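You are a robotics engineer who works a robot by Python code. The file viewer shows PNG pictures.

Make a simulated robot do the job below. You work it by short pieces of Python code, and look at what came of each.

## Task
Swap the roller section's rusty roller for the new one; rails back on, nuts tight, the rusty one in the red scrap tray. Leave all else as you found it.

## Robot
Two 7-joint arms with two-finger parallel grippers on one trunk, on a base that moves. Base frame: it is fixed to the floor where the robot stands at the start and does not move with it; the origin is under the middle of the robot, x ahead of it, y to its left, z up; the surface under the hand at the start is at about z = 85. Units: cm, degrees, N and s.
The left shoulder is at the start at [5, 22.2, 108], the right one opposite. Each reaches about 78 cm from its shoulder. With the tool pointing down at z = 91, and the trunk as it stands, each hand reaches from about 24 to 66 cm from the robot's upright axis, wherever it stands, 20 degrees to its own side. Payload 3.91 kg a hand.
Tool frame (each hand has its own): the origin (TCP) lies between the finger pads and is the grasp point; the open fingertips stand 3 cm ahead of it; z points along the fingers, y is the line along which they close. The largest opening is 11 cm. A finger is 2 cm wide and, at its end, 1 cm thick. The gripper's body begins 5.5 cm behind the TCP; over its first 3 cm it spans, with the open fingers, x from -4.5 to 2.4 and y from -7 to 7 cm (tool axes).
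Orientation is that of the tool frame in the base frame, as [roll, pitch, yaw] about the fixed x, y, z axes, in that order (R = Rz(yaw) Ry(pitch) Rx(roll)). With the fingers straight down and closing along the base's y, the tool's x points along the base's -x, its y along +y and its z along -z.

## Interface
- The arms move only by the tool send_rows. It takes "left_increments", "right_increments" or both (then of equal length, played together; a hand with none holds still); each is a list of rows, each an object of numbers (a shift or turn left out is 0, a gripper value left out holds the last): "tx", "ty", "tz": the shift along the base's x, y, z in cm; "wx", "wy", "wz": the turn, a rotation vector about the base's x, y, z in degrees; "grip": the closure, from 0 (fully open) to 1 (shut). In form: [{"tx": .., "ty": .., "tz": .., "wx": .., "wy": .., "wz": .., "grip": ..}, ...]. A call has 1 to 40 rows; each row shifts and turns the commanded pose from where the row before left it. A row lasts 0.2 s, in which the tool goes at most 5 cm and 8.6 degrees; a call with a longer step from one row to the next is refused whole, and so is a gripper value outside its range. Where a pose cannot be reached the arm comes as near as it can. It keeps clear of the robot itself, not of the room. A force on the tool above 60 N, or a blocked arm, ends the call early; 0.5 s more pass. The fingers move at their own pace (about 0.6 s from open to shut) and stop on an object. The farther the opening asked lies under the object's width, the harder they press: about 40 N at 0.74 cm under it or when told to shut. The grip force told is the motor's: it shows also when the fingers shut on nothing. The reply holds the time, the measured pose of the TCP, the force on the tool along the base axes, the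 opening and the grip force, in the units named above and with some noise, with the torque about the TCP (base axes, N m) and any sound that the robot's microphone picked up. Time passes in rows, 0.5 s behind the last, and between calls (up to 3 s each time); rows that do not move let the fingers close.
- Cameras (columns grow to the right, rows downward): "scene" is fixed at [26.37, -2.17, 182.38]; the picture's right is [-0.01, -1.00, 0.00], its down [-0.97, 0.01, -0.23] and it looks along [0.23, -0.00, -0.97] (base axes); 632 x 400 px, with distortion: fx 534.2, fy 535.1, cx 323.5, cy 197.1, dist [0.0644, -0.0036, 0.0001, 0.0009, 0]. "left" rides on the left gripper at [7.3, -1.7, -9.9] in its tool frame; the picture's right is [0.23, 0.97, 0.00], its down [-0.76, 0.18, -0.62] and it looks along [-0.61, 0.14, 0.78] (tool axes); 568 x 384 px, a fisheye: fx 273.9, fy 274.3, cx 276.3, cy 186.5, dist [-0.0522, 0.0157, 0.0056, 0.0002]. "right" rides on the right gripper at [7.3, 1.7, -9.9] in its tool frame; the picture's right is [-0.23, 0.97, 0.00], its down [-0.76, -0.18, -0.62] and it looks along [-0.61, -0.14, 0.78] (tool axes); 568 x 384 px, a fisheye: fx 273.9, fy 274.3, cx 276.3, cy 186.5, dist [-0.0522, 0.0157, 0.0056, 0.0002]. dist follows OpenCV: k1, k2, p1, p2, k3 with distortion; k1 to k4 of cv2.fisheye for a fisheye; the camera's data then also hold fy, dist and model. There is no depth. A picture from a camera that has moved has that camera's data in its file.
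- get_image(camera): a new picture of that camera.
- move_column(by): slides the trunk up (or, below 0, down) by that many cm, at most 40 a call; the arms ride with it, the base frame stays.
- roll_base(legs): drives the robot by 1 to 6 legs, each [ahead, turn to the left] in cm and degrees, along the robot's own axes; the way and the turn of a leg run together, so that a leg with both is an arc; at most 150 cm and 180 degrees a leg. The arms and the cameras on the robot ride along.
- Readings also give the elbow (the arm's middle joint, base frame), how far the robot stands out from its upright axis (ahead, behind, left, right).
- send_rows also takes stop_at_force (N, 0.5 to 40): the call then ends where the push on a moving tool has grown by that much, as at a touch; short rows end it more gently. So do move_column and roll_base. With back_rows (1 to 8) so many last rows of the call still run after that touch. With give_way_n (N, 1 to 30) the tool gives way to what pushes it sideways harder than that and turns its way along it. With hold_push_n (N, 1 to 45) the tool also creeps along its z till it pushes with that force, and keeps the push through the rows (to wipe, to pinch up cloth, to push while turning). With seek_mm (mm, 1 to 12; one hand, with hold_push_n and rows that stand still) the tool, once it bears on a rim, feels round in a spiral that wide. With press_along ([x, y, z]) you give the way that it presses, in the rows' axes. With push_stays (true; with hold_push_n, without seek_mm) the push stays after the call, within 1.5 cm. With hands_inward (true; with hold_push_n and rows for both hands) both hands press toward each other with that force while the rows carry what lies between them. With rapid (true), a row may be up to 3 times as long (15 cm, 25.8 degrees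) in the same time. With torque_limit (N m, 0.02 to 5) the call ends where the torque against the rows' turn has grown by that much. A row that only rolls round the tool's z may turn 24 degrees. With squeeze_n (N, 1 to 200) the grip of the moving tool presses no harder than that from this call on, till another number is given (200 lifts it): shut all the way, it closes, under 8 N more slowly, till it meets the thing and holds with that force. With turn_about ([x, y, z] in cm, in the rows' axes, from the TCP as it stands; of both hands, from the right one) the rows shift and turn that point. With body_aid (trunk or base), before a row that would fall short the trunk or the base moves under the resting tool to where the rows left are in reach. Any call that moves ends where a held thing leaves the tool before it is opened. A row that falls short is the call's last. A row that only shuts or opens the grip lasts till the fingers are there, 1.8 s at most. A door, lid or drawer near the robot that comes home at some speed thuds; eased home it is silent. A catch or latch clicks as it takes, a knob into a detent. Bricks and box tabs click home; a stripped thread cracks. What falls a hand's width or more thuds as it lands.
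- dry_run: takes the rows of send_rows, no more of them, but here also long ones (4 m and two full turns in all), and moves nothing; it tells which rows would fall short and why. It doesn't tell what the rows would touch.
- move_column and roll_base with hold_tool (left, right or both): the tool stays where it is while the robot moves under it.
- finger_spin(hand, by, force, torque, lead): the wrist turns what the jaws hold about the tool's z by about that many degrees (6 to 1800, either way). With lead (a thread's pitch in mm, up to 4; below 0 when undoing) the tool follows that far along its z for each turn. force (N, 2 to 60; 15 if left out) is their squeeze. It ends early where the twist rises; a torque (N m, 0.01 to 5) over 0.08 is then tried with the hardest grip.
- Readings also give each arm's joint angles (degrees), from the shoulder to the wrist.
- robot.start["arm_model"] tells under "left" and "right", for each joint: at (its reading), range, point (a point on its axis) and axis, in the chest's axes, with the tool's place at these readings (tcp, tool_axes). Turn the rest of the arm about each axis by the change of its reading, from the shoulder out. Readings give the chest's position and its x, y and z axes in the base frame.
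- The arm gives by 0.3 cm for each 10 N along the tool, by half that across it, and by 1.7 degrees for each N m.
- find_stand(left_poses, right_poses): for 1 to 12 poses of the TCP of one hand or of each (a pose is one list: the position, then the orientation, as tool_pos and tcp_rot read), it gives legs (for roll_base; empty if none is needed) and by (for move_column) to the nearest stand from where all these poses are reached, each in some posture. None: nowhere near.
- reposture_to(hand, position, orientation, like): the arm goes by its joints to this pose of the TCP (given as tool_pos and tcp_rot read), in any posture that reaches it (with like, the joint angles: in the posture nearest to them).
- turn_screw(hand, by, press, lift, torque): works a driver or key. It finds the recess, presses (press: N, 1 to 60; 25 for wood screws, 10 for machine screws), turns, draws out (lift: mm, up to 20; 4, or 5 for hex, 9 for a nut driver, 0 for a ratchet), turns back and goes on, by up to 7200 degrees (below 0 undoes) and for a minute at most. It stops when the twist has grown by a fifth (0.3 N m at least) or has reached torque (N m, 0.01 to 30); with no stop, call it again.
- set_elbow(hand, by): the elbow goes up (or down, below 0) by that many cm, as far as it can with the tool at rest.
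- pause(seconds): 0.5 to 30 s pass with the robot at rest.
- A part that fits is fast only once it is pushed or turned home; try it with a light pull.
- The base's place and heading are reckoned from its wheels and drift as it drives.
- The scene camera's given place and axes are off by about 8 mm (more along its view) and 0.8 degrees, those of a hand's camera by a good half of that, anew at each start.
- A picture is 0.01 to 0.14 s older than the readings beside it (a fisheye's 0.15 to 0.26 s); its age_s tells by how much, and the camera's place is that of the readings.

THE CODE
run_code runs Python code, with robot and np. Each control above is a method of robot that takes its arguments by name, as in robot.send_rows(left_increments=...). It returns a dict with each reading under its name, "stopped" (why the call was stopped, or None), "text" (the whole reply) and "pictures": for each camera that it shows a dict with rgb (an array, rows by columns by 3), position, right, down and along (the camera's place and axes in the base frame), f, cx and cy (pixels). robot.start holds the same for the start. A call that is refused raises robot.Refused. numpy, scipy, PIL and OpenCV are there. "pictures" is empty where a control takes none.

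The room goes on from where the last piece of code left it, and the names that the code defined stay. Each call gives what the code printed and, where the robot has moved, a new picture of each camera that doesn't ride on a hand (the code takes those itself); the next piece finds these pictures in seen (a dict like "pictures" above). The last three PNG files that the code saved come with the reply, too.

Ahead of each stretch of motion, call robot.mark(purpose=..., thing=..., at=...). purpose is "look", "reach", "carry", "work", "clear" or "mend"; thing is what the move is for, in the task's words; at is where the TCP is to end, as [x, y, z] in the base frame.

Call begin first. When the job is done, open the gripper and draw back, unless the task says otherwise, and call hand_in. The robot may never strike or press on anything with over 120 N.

Request:
begin()

```text
The code runs in /workdir/runs/start0.
time_s: 0.0
left_tool_pos: [35.69, 18.83, 111.41]
left_tcp_rot: [-179.9, 0.0, 180.0]
left_ft_force: [0.0, -0.3, 0.0]
left_ft_torque: [-0.01, -0.02, 0.02]
left_grip_width: 11.0
left_grip_force: 0.0
left_joint angles: [114.5, 45.9, -75.3, 106.6, 117.9, -114.4, 69.2]
left_elbow: [25.19, 42.23, 117.42]
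right_tool_pos: [39.49, -8.14, 109.98]
right_tcp_rot: [180.0, 0.0, 180.0]
right_ft_force: [0.0, -0.2, -0.8]
right_ft_torque: [0.01, 0.0, 0.02]
right_grip_width: 10.99
right_grip_force: 0.1
right_joint angles: [105.8, 24.1, -69.4, 93.9, -72.1, 115.2, -103.5]
right_elbow: [31.89, -32.72, 116.16]
trunk travel left (down, up): [-32.2, 16.1]
robot x, y, heading: [0.03, 0.4, 0.0]
stands out: [44.0, 29.3, 48.9, 39.4]
chest position: [-0.03, 0.11, 107.96]
chest axes: [[1.0, 0.0, 0.0], [0.0, 1.0, 0.0], [0.0, 0.0, 1.0]]
at 0 s; pictures: scene
```

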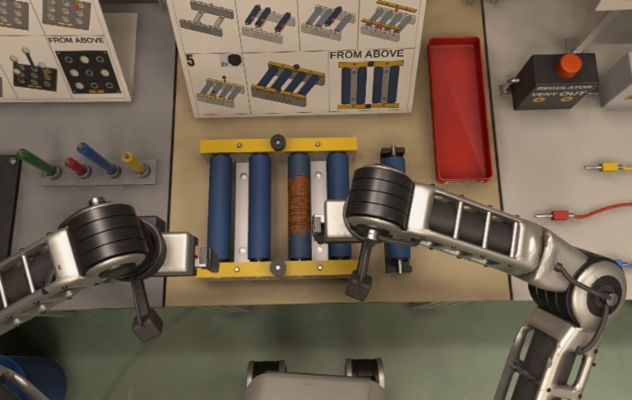

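```python
from PIL import Image
import cv2
print(robot.start.keys())
print(robot.start['arm_model'])
def save(p,name,scale=2,crop=None):
    im=Image.fromarray(p['rgb'])
    if crop: im=im.crop(crop)
    im=im.resize((int(im.width*scale),int(im.height*scale)),Image.LANCZOS)
    im.save(name)
P={}
for c in ['scene','left','right']:
    r=robot.get_image(camera=c)
    P[c]=r['pictures'][c]
    print({k:v for k,v in P[c].items() if k!='rgb'})
save(P['scene'],'s.png',4,(160,0,510,320))
save(P['left'],'l.png')
save(P['right'],'r.png')
```

```text
dict_keys(['stopped', 'text', 'time_s', 'left_tool_pos', 'left_tcp_rot', 'left_ft_force', 'left_ft_torque', 'left_grip_width', 'left_grip_force', 'left_joint angles', 'left_elbow', 'right_tool_pos', 'right_tcp_rot', 'right_ft_force', 'right_ft_torque', 'right_grip_width', 'right_grip_force', 'right_joint angles', 'right_elbow', 'trunk travel left (down, up)', 'robot x, y, heading', 'stands out', 'chest position', 'chest axes', 'pictures', 'arm_model'])
{'left': {'at': [114.49, 45.89, -75.26, 106.65, 117.9, -114.44, 69.24], 'range': [[-66.0, 170.0], [-23.0, 147.0], [-147.0, 147.0], [2.0, 144.0], [-164.0, 164.0], [-115.0, 115.0], [-172.0, 172.0]], 'point': [[5.0, 15.78, 0.0], [5.0, 22.22, 0.0], [10.65, 28.63, 2.58], [24.9, 42.25, 9.62], [29.39, 35.4, 14.3], [35.72, 18.74, 22.43], [35.72, 18.73, 16.93]], 'axis': [[0.0, -1.0, 0.0], [-0.4145, 0.0, 0.9101], [-0.6334, -0.7181, -0.2885], [0.5671, -0.1771, -0.8043], [-0.323, 0.8506, -0.415], [-0.935, -0.3547, 0.0006], [0.0001, 0.0016, 1.0]], 'slides': [False, False, False, False, False, False, False], 'tcp': [35.72, 18.71, 3.43], 'tool_axes': [[-1.0, -0.0003, 0.0001], [-0.0003, 1.0, -0.0016], [-0.0001, -0.0016, -1.0]]}, 'right': {'at': [105.79, 24.09, -69.35, 93.92, -72.1, 115.16, -103.47],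 'range': [[-66.0, 170.0], [-23.0, 147.0], [-147.0, 147.0], [2.0, 144.0], [-164.0, 164.0], [-115.0, 115.0], [-172.0, 172.0]], 'point': [[5.0, -15.78, 0.0], [5.0, -22.22, 0.0], [12.84, -25.87, 2.22], [31.69, -32.66, 8.28], [35.42, -25.25, 12.76], [39.55, -8.01, 21.08], [39.55, -8.01, 15.58]], 'axis': [[0.0, -1.0, 0.0], [0.2722, 0.0, -0.9623], [0.8784, -0.4082, 0.2484], [-0.3932, -0.3219, 0.8613], [0.2109, 0.8802, 0.4252], [-0.9725, 0.233, 0.0001], [-0.0001, 0.0001, -1.0]], 'slides': [False, False, False, False, False, False, False], 'tcp': [39.55, -8.01, 2.08], 'tool_axes': [[-1.0, 0.0001, 0.0001], [0.0001, 1.0, 0.0001], [-0.0001, 0.0001, -1.0]]}}
{'position': array([ 26.37,  -2.17, 182.38]), 'right': array([-0.0093, -1.    ,  0.    ]), 'down': array([-0.9722,  0.009 , -0.2338]), 'along': array([ 0.2338, -0.0022, -0.9723]), 'f': 534.2, 'cx': 323.5, 'cy': 197.1, 'fy': 535.1, 'dist': array([ 0.0644, -0.0036,  0.0001,  0.0009,  0.    ]), 'model': 'radial', 'age_s': 0.085}
{'position': array([ 28.51,  17.03, 121.21]), 'right': array([-2.281e-01,  9.737e-01,  9.000e-04]), 'down': array([0.7619, 0.178 , 0.6228]), 'along': array([ 0.6062,  0.1428, -0.7824]), 'f': 273.9, 'cx': 276.3, 'cy': 186.5, 'fy': 274.3, 'dist': array([-0.0522,  0.0157,  0.0056,  0.0002]), 'model': 'fisheye', 'age_s': 0.169}
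{'position': array([ 32.28,  -6.31, 119.97]), 'right': array([ 2.258e-01,  9.741e-01, -1.000e-04]), 'down': array([ 0.7624, -0.1766,  0.6224]), 'along': array([ 0.6063, -0.1407, -0.7826]), 'f': 273.9, 'cx': 276.3, 'cy': 186.5, 'fy': 274.3, 'dist': array([-0.0522,  0.0157,  0.0056,  0.0002]), 'model': 'fisheye', 'age_s': 0.187}
at 0 s; pictures: s.png, l.png, r.png
```

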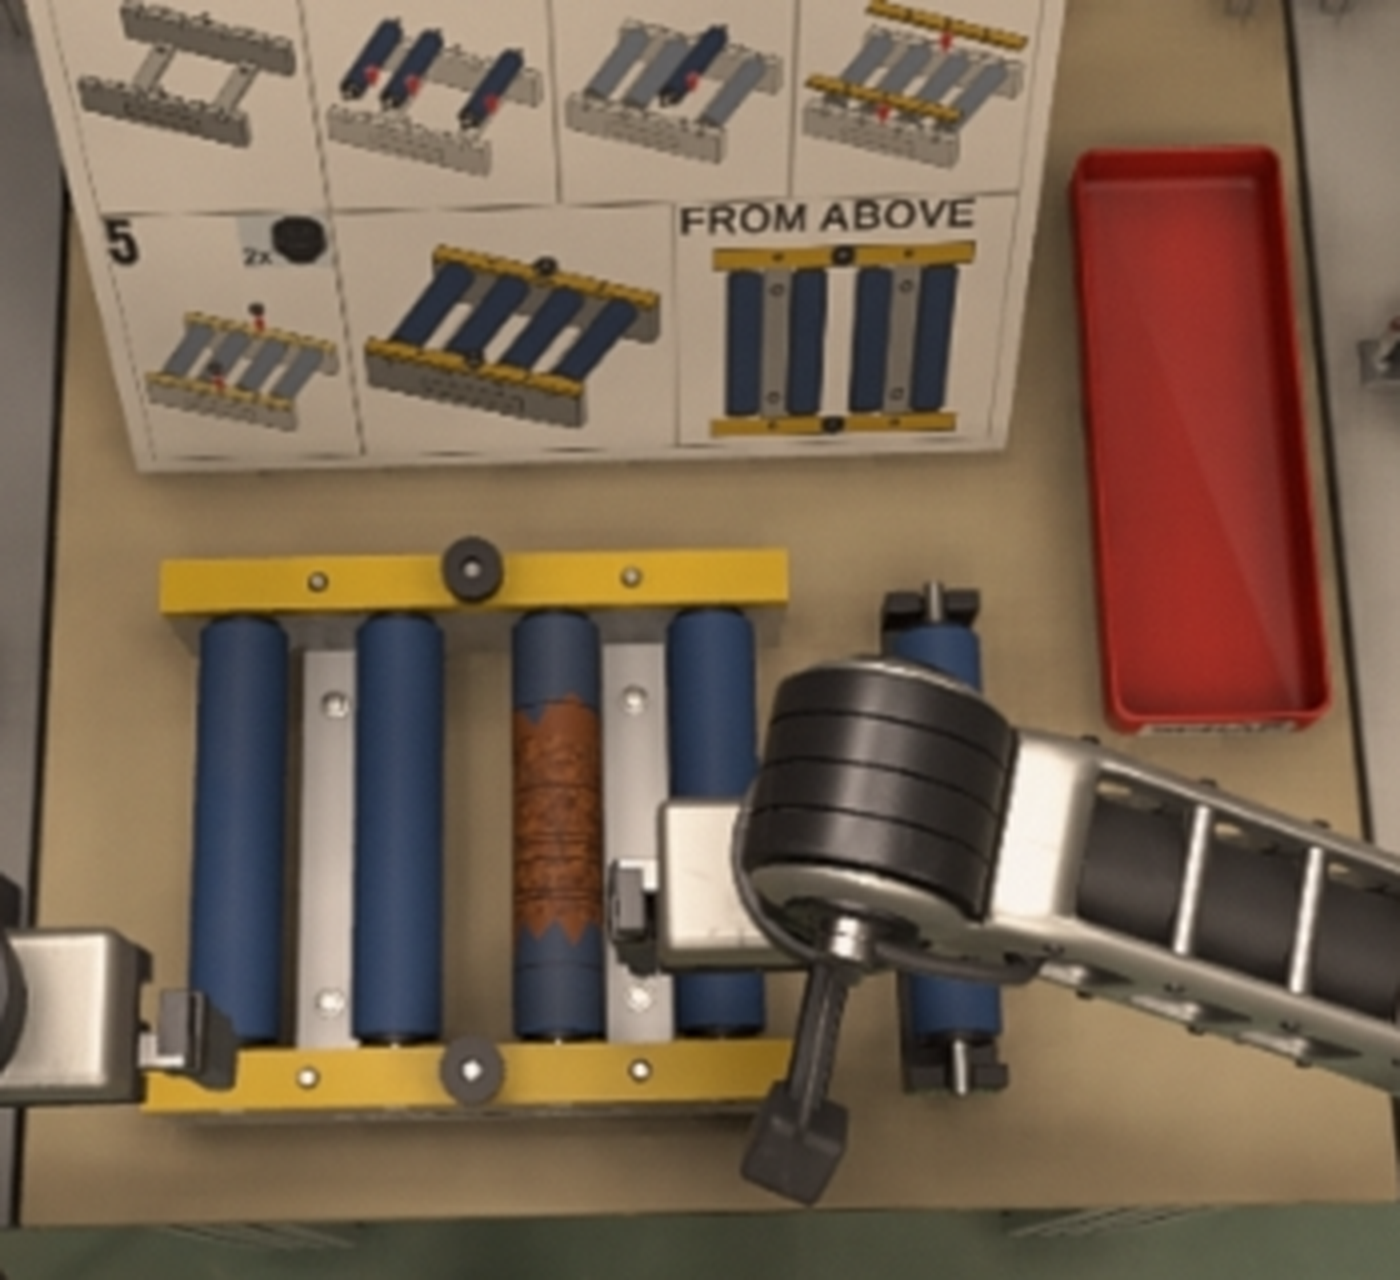

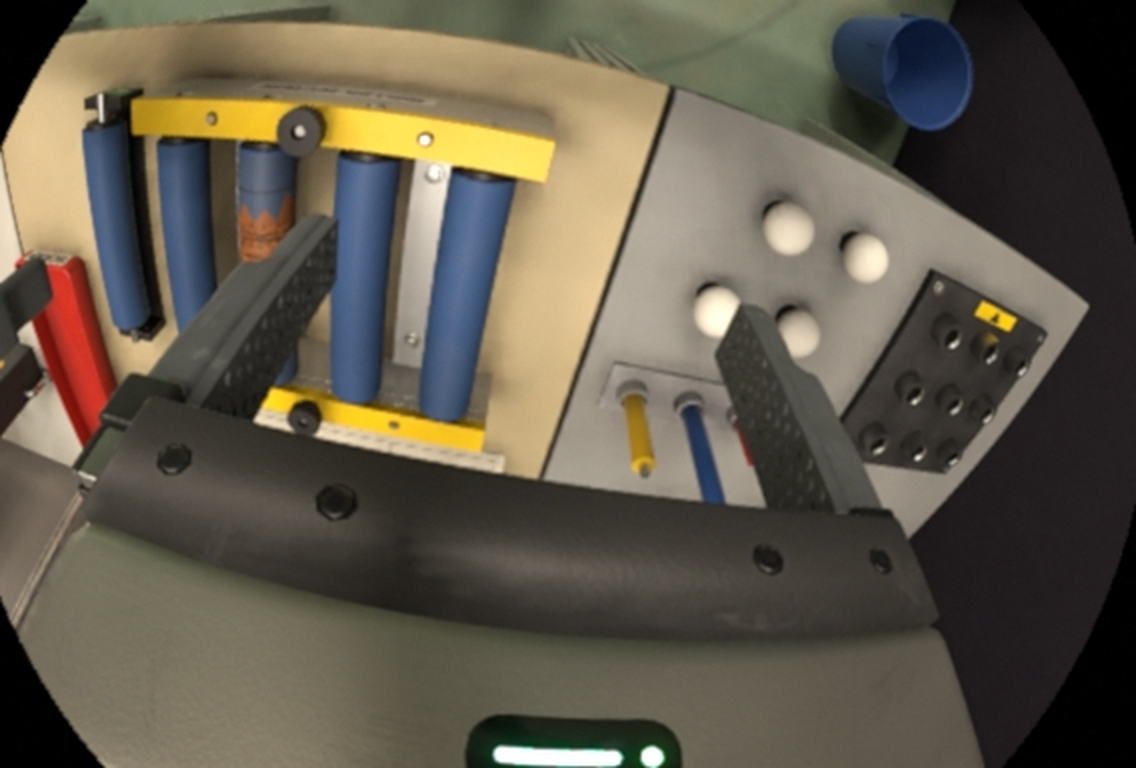

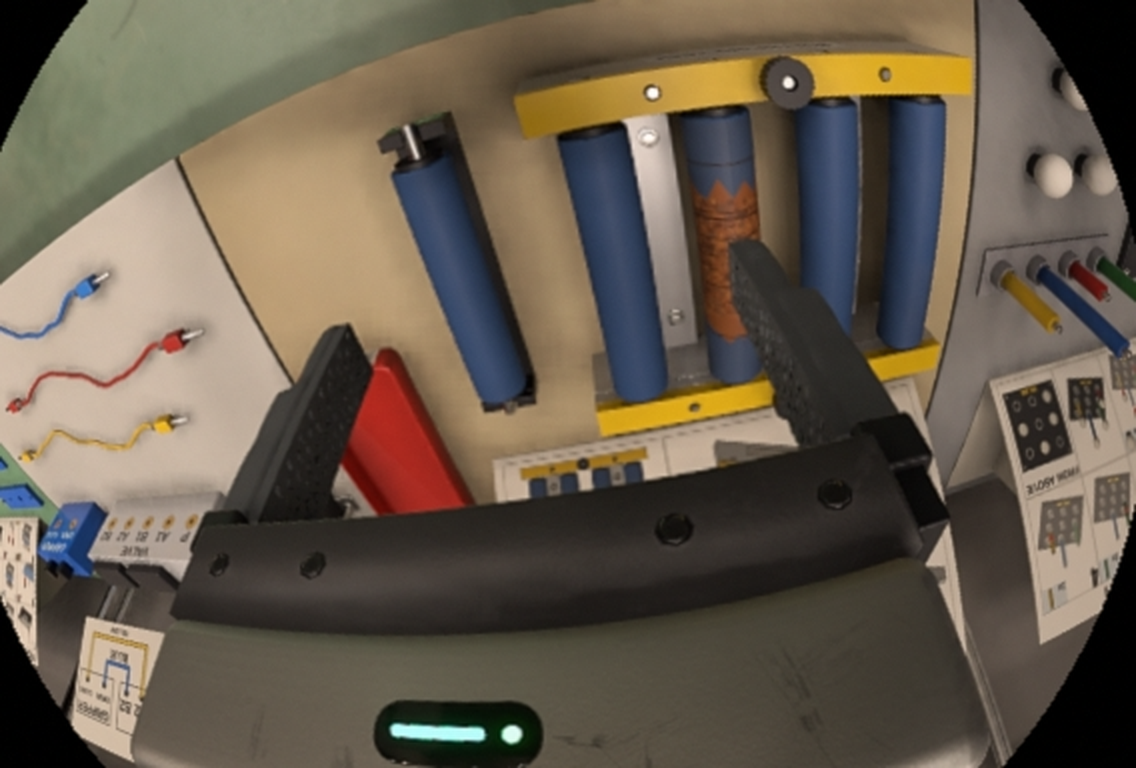

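```python
def KD(p):
    return np.array([[p['f'],0,p['cx']],[0,p['fy'],p['cy']],[0,0,1.]]),np.array(p['dist'],float)
def Rc(p): return np.array([p['right'],p['down'],p['along']]).T
def ray(p,u,v):
    K,D=KD(p); pt=np.array([[[u,v]]],float)
    if p['model']=='fisheye': n=cv2.fisheye.undistortPoints(pt,K,D)[0,0]
    else: n=cv2.undistortPoints(pt,K,D)[0,0]
    d=Rc(p)@np.array([n[0],n[1],1.]); return np.array(p['position'],float),d/np.linalg.norm(d)
def onz(p,u,v,z):
    o,d=ray(p,u,v); return o+d*(z-o[2])/d[2]
def proj(p,X):
    X=np.atleast_2d(np.array(X,float)); K,D=KD(p)
    c=(X-np.array(p['position']))@Rc(p)
    if p['model']=='fisheye':
        r=np.hypot(c[:,0],c[:,1]); th=np.arctan2(r,c[:,2])
        td=th*(1+D[0]*th**2+D[1]*th**4+D[2]*th**6+D[3]*th**8)
        return np.c_[K[0,0]*td*c[:,0]/r+K[0,2],K[1,1]*td*c[:,1]/r+K[1,2]]
    return cv2.projectPoints(c,np.zeros(3),np.zeros(3),K,D)[0][:,0]
def tri(obs):
    A=np.zeros((3,3));b=np.zeros(3);rs=[]
    for p,u,v in obs:
        o,d=ray(p,u,v);M=np.eye(3)-np.outer(d,d);A+=M;b+=M@o;rs.append((o,M))
    X=np.linalg.solve(A,b)
    return X.round(2),[round(float(np.linalg.norm(M@(X-o))),2) for o,M in rs]
from PIL import ImageDraw
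def zoom(p,name,crop,s=6,grid=10,marks=None):
    im=Image.fromarray(p['rgb']).crop(crop); im=im.resize((im.width*s,im.height*s),Image.BICUBIC)
    d=ImageDraw.Draw(im)
    for u in range((crop[0]//grid+1)*grid,crop[2],grid):
        x=(u-crop[0]+.5)*s; d.line([(x,0),(x,8)],fill=(0,255,0)); d.text((x-8,9),str(u),fill=(0,255,0))
    for v in range((crop[1]//grid+1)*grid,crop[3],grid):
        y=(v-crop[1]+.5)*s; d.line([(0,y),(8,y)],fill=(0,255,0)); d.text((10,y-5),str(v),fill=(0,255,0))
    if marks is not None:
        for u,v in marks:
            x=(u-crop[0]+.5)*s;y=(v-crop[1]+.5)*s
            d.line([(x-5,y),(x+5,y)],fill=(255,0,255));d.line([(x,y-5),(x,y+5)],fill=(255,0,255))
    im.save(name)
P0=dict(P)
zoom(P['scene'],'s.png',(165,0,435,125),5,20)
zoom(P['left'],'l.png',(30,30,290,230),5,20)
zoom(P['right'],'r.png',(180,10,500,230),4,20)
```

```text
at 0 s; pictures: s.png, l.png, r.png
```

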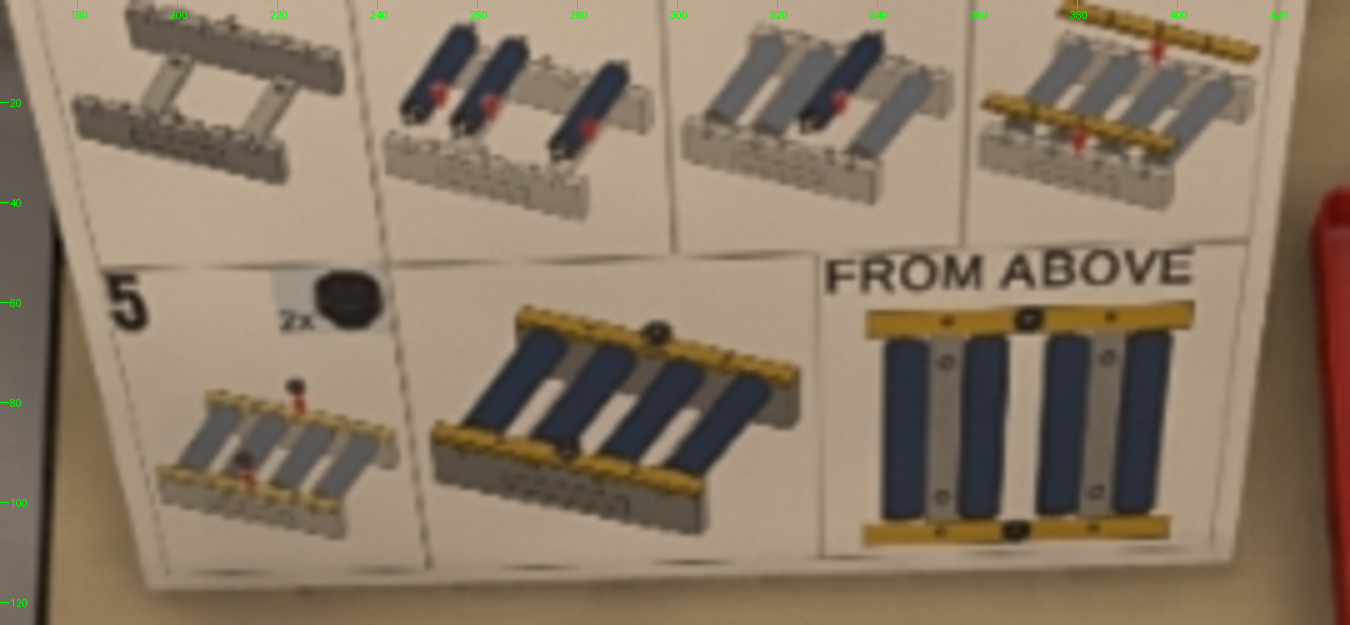

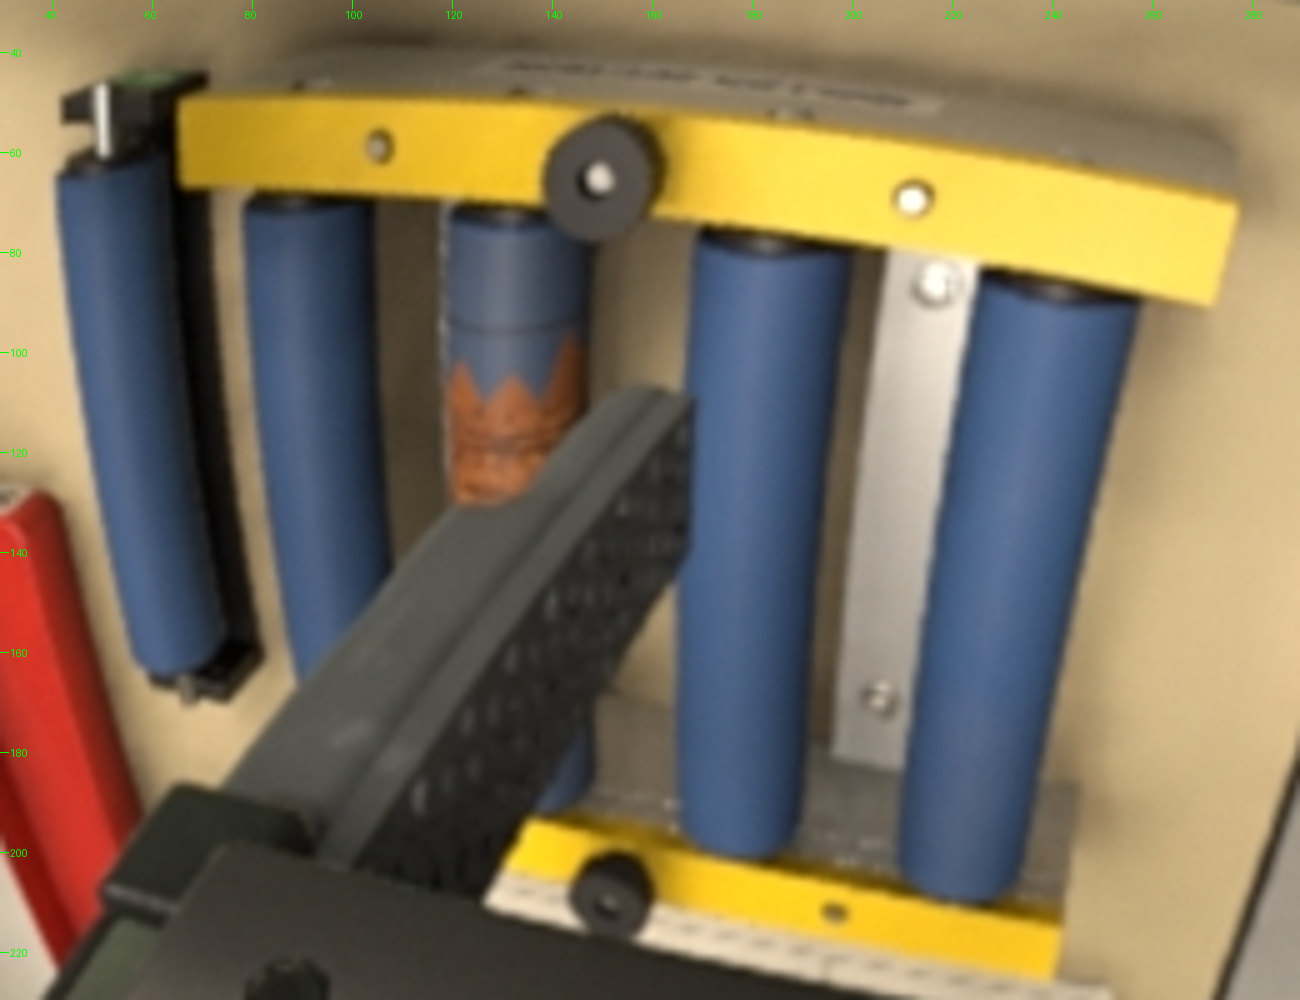

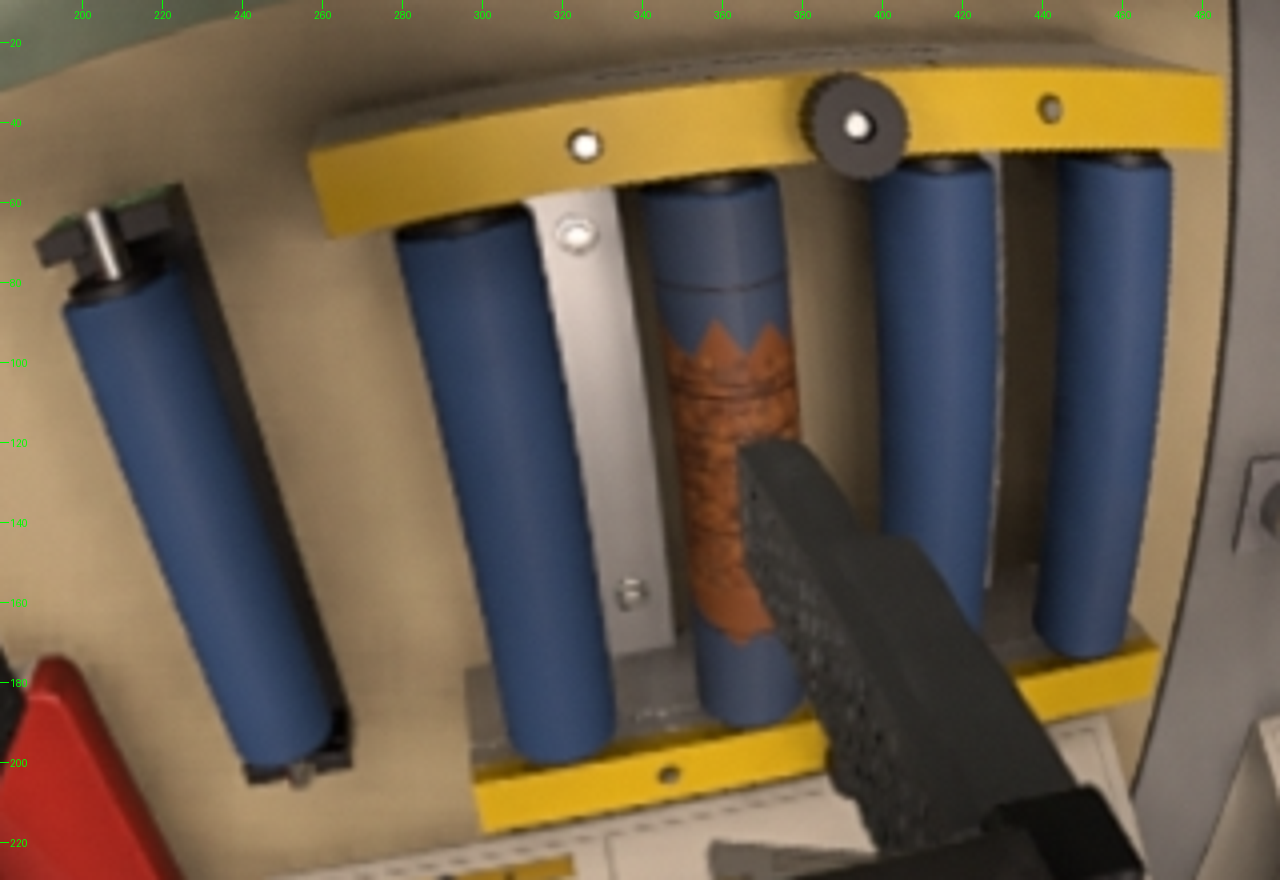

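```python
zoom(P['scene'],'s.png',(190,125,420,205),6,10)
zoom(P['scene'],'s2.png',(190,230,420,310),6,10)
zoom(P['scene'],'s3.png',(370,20,530,200),6,10)
```

```text
at 0 s; pictures: s.png, s2.png, s3.png
```

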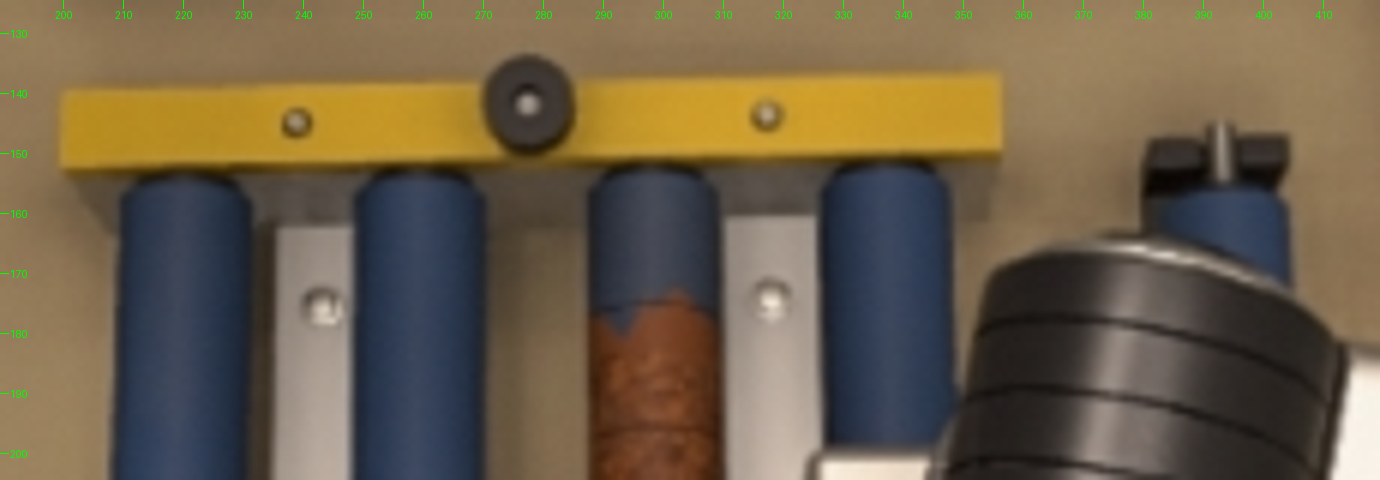

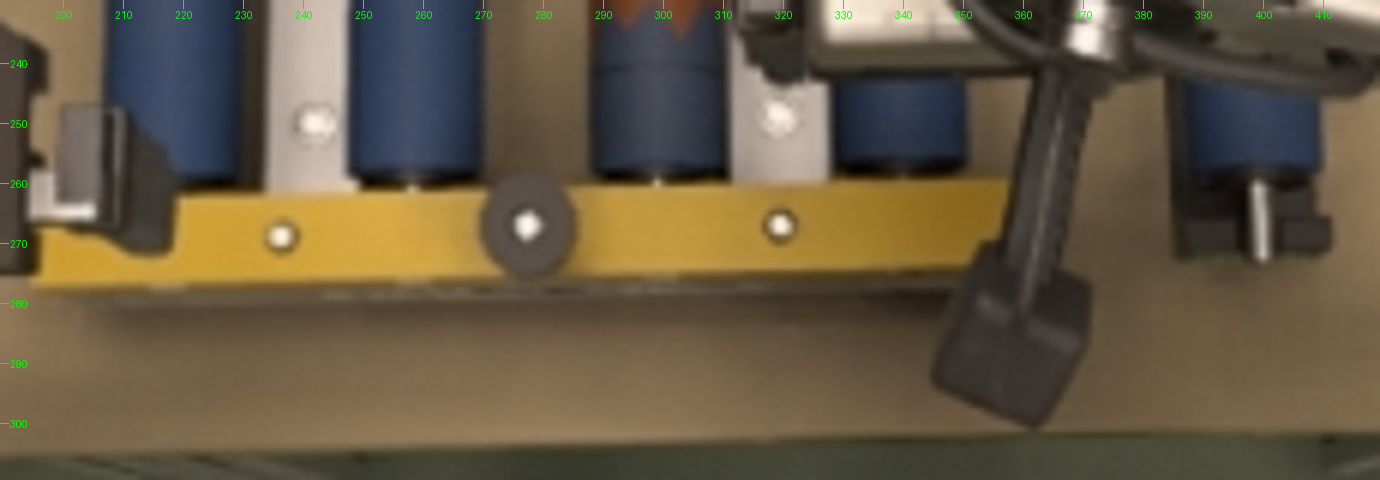

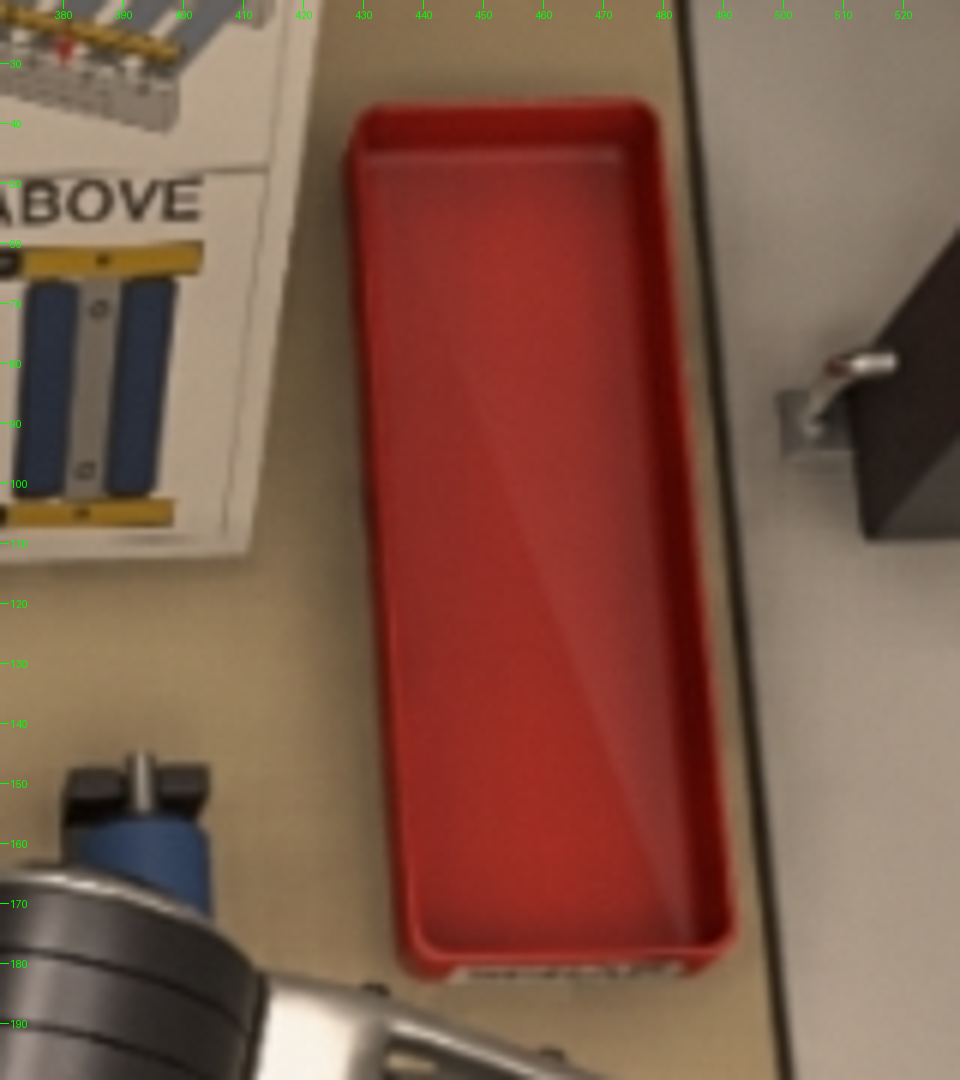

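```python
from scipy.spatial.transform import Rotation as Rot
from scipy.optimize import least_squares
def S1(x,y): return (190+x/6-.5,125+y/6-.5)
def S2(x,y): return (190+x/6-.5,230+y/6-.5)
def S3(x,y): return (370+x/6-.5,20+y/6-.5)
def L(x,y): return (30+x/5-.5,30+y/5-.5)
def R(x,y): return (180+x/4-.5,10+y/4-.5)
F={
'nutN':dict(scene=S2(527,225),left=L(599,178),right=R(856,125)),
'pinNL':dict(scene=S2(281,236),left=L(912,198),right=R(1050,108)),
'pinNR':dict(scene=S2(780,225),left=L(378,146),right=R(585,145)),
'nutF':dict(scene=S1(528,103),left=L(607,902)),
'pinFL':dict(scene=S1(296,123),left=L(835,912)),
'pinFR':dict(scene=S1(767,115),right=R(669,774)),
'scNL':dict(scene=S2(315,124),left=L(935,285)),
'scNR':dict(scene=S2(778,117),right=R(577,234)),
'scFL':dict(scene=S1(322,307),left=L(880,698)),
'scFR':dict(scene=S1(771,301),right=R(631,594)),
'N_Rn':dict(left=L(178,98),right=R(308,155)),
'N_Rf':dict(left=L(181,186),right=R(330,238)),
'N_Ln':dict(scene=S2(31,290),left=L(1239,205),right=R(1222,75)),
'N_Lf':dict(left=L(1213,306),right=R(1222,148)),
'F_Ln':dict(scene=S1(61,167),left=L(1062,922),right=R(1160,650)),
'F_Lf':dict(scene=S1(61,91),left=L(1054,978),right=R(1156,692)),
'F_Rn':dict(scene=S1(1001,150),right=R(475,782)),
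'F_Rf':dict(scene=S1(1001,73),right=R(483,833)),
'axN':dict(scene=S2(1263,262),left=L(102,86),right=R(94,210)),
'axF':dict(scene=S1(1220,123),left=L(188,703),right=R(301,785)),
}
for k,o in F.items(): print(k,tri([(P0[c],*uv) for c,uv in o.items()]))
def adj(p,d):
    q=dict(p);Rr=Rot.from_rotvec(np.radians(d[3:6])).as_matrix()
    Rm=Rc(p)@Rr
    q['position']=np.array(p['position'])+Rc(p)@d[:3];q['right'],q['down'],q['along']=Rm.T
    return q
cams=['scene','left','right'];keys=list(F)
X0=np.array([tri([(P0[c],*uv) for c,uv in F[k].items()])[0] for k in keys])
sig={'scene':[.5,.5,.9,.5,.5,.5],'left':[.28,.28,.4,.28,.28,.28],'right':[.28,.28,.4,.28,.28,.28]}
def res(x):
    out=[]
    X=x[18:].reshape(-1,3)
    for i,c in enumerate(cams):
        d=x[6*i:6*i+6];q=adj(P0[c],d);out+=list(d/np.array(sig[c]))
        for j,k in enumerate(keys):
            if c in F[k]: out+=list((proj(q,X[j])[0]-F[k][c])/0.4)
    return np.array(out)
sol=least_squares(res,np.r_[np.zeros(18),X0.ravel()],loss='soft_l1')
print(sol.cost,sol.x[:18].reshape(3,6).round(2))
XB={k:v for k,v in zip(keys,sol.x[18:].reshape(-1,3))}
for k in keys: print(k,XB[k].round(2))
DC={c:sol.x[6*i:6*i+6] for i,c in enumerate(cams)}
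Q0={c:adj(P0[c],DC[c]) for c in cams}
```

```text
nutN (array([36.68,  4.92, 93.45]), [0.89, 0.13, 0.79])
pinNL (array([36.68, 11.95, 91.84]), [0.94, 0.25, 0.73])
pinNR (array([36.63, -2.02, 92.35]), [0.78, 0.06, 0.82])
nutF (array([57.12,  5.34, 95.13]), [0.15, 0.15])
pinFL (array([57.01, 12.11, 93.84]), [0.21, 0.21])
pinFR (array([57.52, -1.96, 93.46]), [0.6, 0.6])
scNL (array([39.54, 12.08, 89.29]), [0.21, 0.21])
scNR (array([39.93, -2.13, 89.52]), [0.79, 0.79])
scFL (array([52.95, 12.09, 88.72]), [0.12, 0.12])
scFR (array([53.26, -2.03, 88.8 ]), [0.64, 0.64])
N_Rn (array([35.83, -9.33, 91.89]), [0.43, 0.43])
N_Rf (array([38.23, -9.33, 91.94]), [0.36, 0.36])
N_Ln (array([35.45, 19.05, 91.51]), [1.02, 0.33, 0.72])
N_Lf (array([38.42, 18.88, 91.42]), [0.16, 0.16])
F_Ln (array([56.92, 18.65, 92.43]), [0.95, 0.13, 0.84])
F_Lf (array([59.05, 18.75, 92.67]), [0.82, 0.17, 0.67])
F_Rn (array([56.07, -8.54, 93.92]), [0.38, 0.38])
F_Rf (array([58.41, -8.63, 93.94]), [0.42, 0.42])
axN (array([ 35.8 , -15.76,  88.7 ]), [0.63, 0.17, 0.79])
axF (array([ 58.42, -15.41,  89.45]), [0.26, 0.27, 0.45])
11.733625245259818 [[ 0.18 -0.39 -0.2   0.45  0.33  0.49]
 [-0.09  0.02  0.18 -0.12  0.46 -0.36]
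 [ 0.08 -0.17 -0.35  0.09 -0.2   0.08]]
nutN [37.1   4.82 93.14]
pinNL [37.08 11.86 91.74]
pinNR [37.1  -2.21 91.74]
nutF [59.11  4.82 93.36]
pinFL [59.2  11.89 91.71]
pinFR [59.3 -2.2 91.5]
scNL [41.12 11.85 85.89]
scNR [41.04 -2.2  86.07]
scFL [55.19 11.88 85.86]
scFR [55.15 -2.23 85.86]
N_Rn [35.89 -9.22 91.71]
N_Rf [38.31 -9.23 91.7 ]
N_Ln [35.82 18.92 91.66]
N_Lf [38.29 18.95 91.64]
F_Ln [57.98 18.87 91.58]
F_Lf [60.17 18.98 91.82]
F_Rn [58.1  -9.17 91.38]
F_Rf [60.45 -9.27 91.63]
axN [ 36.31 -16.37  87.61]
axF [ 60.1  -16.38  87.65]
at 0 s; pictures: none, as the robot has not moved
```

```python
def avg(c,n=6):
    ps=[robot.get_image(camera=c)['pictures'][c] for i in range(n)]
    q=dict(ps[-1]);q['rgb']=np.mean([p['rgb'].astype(float) for p in ps],0).round().astype(np.uint8)
    for k in ['position','right','down','along']: q[k]=np.mean([p[k] for p in ps],0)
    return q
A0={c:avg(c) for c in cams}
for c in cams: print(A0[c]['position'])
zoom(A0['left'],'l.png',(120,175,260,235),10,10)
zoom(A0['right'],'r.png',(230,160,400,230),8,10)
zoom(A0['left'],'l2.png',(110,30,290,100),8,10)
```

```text
[ 26.37  -2.17 182.38]
[ 28.51  17.03 121.21]
[ 32.28  -6.31 119.97]
at 0 s; pictures: l.png, r.png, l2.png
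```

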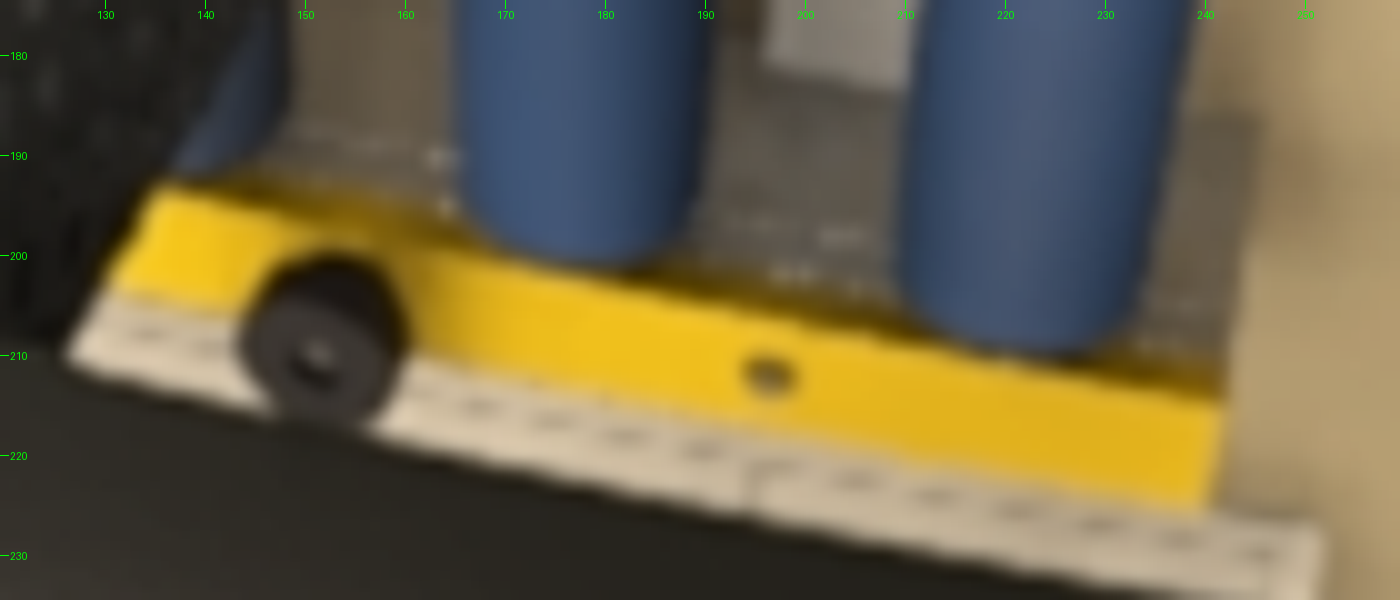

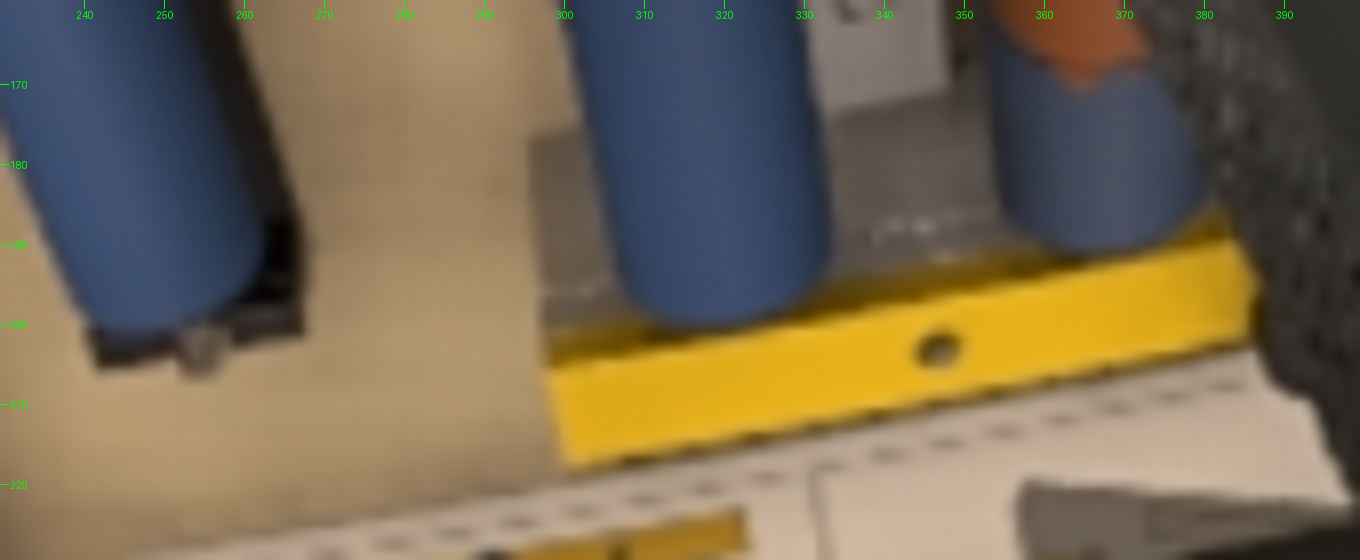

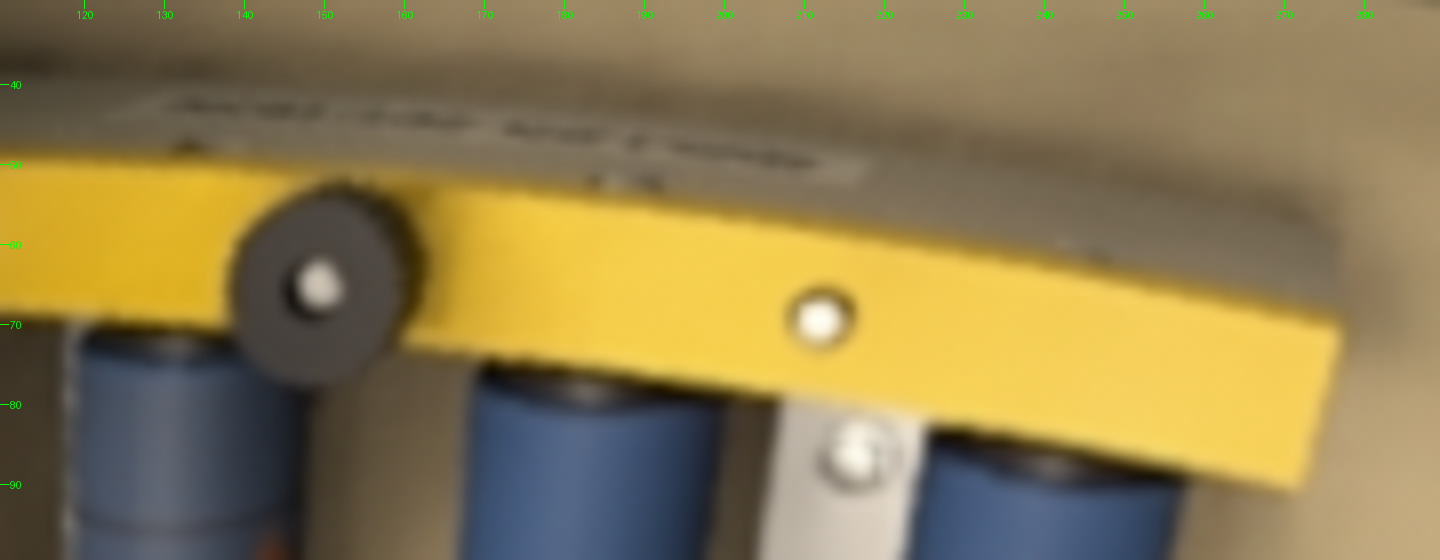

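```python
def onx(p,u,v,x):
    o,d=ray(p,u,v); return o+d*(x-o[0])/d[0]
qr,ql,qs=Q0['right'],Q0['left'],Q0['scene']
Z=lambda x,y,c,s:(c[0]+x/s-.5,c[1]+y/s-.5)
print('far rail side top/bottom',onx(qr,*Z(600,360,(230,160),8),58.05),onx(qr,*Z(600,324,(230,160),8),58.05), 'wall foot',onz(qr,*Z(528,138,(230,160),8),85))
print(onx(ql,*Z(1180,393,(120,175),10),58.05),onx(ql,*Z(1180,362,(120,175),10),58.05),onz(ql,*Z(1262,118,(120,175),10),85))
print('nut',[onz(ql,*Z(x,y,(110,30),8),93.3).round(2) for x,y in [(228,290),(404,290),(315,386),(320,195)]])
print('far nut base front',onx(ql,*Z(335,250,(120,175),10),57.85),onx(ql,*Z(320,297,(120,175),10),57.85))
print('near wall foot', onz(ql,*Z(1335,235,(110,30),8),85),onz(qr,*R(316,118),85))
for z in [90,90.3]:
  print('rollers',[onz(qs,*S1(x,400),z).round(2) for x in (114,251,353,487,589,722,823,955)])
print('roller ends',onz(qs,*S2(595,170),90.3),onz(qs,*S1(592,190),90.3))
print('new',onz(qs,*S2(1190,140),87.6),onz(qs,*S2(1322,140),87.6),onz(qs,*S2(1322,170),87.6),onz(qs,*S1(1285,200),87.6))
print('tray',tri([(qs,*S3(420,945)),(qr,*R(58,660))]))
for z in (88,): print([onz(qs,*S3(x,y),z).round(1) for x,y in [(355,103),(660,97),(738,950),(412,958)]])
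print([onz(qs,*S3(x,y),85.3).round(1) for x,y in [(360,150),(622,148),(695,940)]])
print('sheet foot',onz(qs,194,117,85),onz(qs,411,112,85), tri([(qs,194,117),(qr,*R(1105,717)),(ql,*Z(1325,528,(120,175),10))]))
print('table edge',onz(qs,165,305,85),onz(qs,510,300,85),onz(qs,174,120,85),onz(qs,492,120,85))
print('sheet pts',tri([(qs,411,112),(qr,247,229.5)]))
print('sheet nut drawing',tri([(qs,367.7,105.5),(qr,291.5,232)]))
print('pegs',tri([(qs,127,157),(ql,322,233),(qr,526,161)]))
```

```text
far rail side top/bottom [58.05       -8.25691963 91.56423792] [58.05       -8.18428268 90.61943243] wall foot [57.82062237 -9.16113531 85.        ]
[58.05       18.21407067 91.59410405] [58.05       18.14639741 90.93036857] [57.82059376 18.90083372 85.        ]
nut [array([37.24,  3.44, 93.3 ]), array([37.  ,  6.21, 93.3 ]), array([38.56,  4.94, 93.3 ]), array([35.74,  4.8 , 93.3 ])]
far nut base front [57.85        4.89528123 92.302819  ] [57.85        5.0039277  93.33838102]
near wall foot [35.87732095 18.87219743 85.        ] [35.6981744  -9.38699943 85.        ]
rollers [array([51.2, 17.4, 90. ]), array([51.13, 13.34, 90.  ]), array([51.08, 10.3 , 90.  ]), array([51.  ,  6.31, 90.  ]), array([50.95,  3.27, 90.  ]), array([50.88, -0.7 , 90.  ]), array([50.82, -3.72, 90.  ]), array([50.75, -7.66, 90.  ])]
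rollers [array([51.12, 17.33, 90.3 ]), array([51.05, 13.29, 90.3 ]), array([51.  , 10.26, 90.3 ]), array([50.93,  6.29, 90.3 ]), array([50.87,  3.25, 90.3 ]), array([50.8, -0.7, 90.3]), array([50.75, -3.71, 90.3 ]), array([50.67, -7.64, 90.3 ])]
roller ends [38.9635966   3.10984166 90.3       ] [57.42208078  3.14301749 90.3       ]
new [ 39.89646073 -14.43323999  87.6       ] [ 39.83219775 -18.34911607  87.6       ] [ 38.94205595 -18.2953526   87.6       ] [ 57.59840201 -18.2377252   87.6       ]
tray (array([ 54.77, -25.85,  83.34]), [0.3, 0.3])
[array([ 82.2, -24.3,  88. ]), array([ 82.1, -34.2,  88. ]), array([ 53.3, -34.2,  88. ]), array([ 53.2, -24.3,  88. ])]
[array([ 82. , -25. ,  85.3]), array([ 81.9, -33.7,  85.3]), array([ 54.4, -33.8,  85.3])]
sheet foot [67.46857668 21.72621414 85.        ] [ 67.78967535 -20.59761613  85.        ] (array([67.37, 21.71, 85.25]), [0.04, 0.06, 0.06])
table edge [31.75018558 25.41381015 85.        ] [ 31.52136895 -36.03103755  85.        ] [66.89646907 25.55315508 85.        ] [ 65.77674461 -36.1360911   85.        ]
sheet pts (array([ 67.79, -20.47,  85.1 ]), [0.11, 0.11])
sheet nut drawing (array([ 68.55, -12.01,  86.77]), [0.01, 0.01])
pegs (array([56.61, 30.86, 93.83]), [0.11, 0.26, 0.16])
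at 0 s; pictures: none, as the robot has not moved
```

```python
def Rdown(yaw): return Rot.from_euler('z',yaw,degrees=True)*Rot.from_euler('xyz',[180,0,180],degrees=True)
def eul(yaw): return [float(a) for a in Rdown(yaw).as_euler('xyz',degrees=True).round(2)]
lp=[[59.2,4.8,94]+eul(-90),[59.2,4.8,101]+eul(-90),[37.1,4.8,94]+eul(-90),[37.1,4.8,101]+eul(-90),[47.5,22.2,88.2]+eul(0),[38,28,103]+eul(-90)]
rp=[[59.2,4.8,95]+eul(0),[59.2,4.8,100]+eul(0),[37.1,4.8,95]+eul(0),[48.1,1.3,92]+eul(0),[48.1,1.3,101]+eul(0),[67.7,-29.2,89]+eul(0),[67.7,-29.2,97]+eul(0),[41,-25.5,88]+eul(0),[48.2,-16.4,89]+eul(0)]
print(robot.find_stand(left_poses=lp,right_poses=rp)['text'])
for uv in [(359,155),(395,114),(432,129),(398,166)]: print('ball',onz(ql,*uv,88).round(1))
print('blue peg',tri([(qs,82,146),(qr,562,174)]))
for z in (0,10,20,30): print('base',onz(qs,365,359,z).round(1),onz(qs,320,374,z).round(1))
print(onz(qs,225,308,0),onz(qs,430,305,0))
zoom(A0['scene'],'s.png',(150,280,520,400),4,20)
```

```text
legs: [[0.0, -45.0], [10.61, 0.0], [0.0, 60.0]]
by: 10.0
ball [45.7 33.8 88. ]
ball [37.9 36.4 88. ]
ball [37.9 43.7 88. ]
ball [45.8 41.1 88. ]
blue peg (array([56.64, 36.26, 98.92]), [0.18, 0.18])
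base [ 17.6 -16.4   0. ] [13.3 -1.6  0. ]
base [ 18.1 -15.6  10. ] [14.  -1.7 10. ]
base [ 18.6 -14.8  20. ] [14.8 -1.7 20. ]
base [ 19.1 -14.1  30. ] [15.5 -1.7 30. ]
[34.68670719 29.692497    0.        ] [ 34.40877879 -38.73113206   0.        ]
at 0 s; pictures: scene, s.png
```

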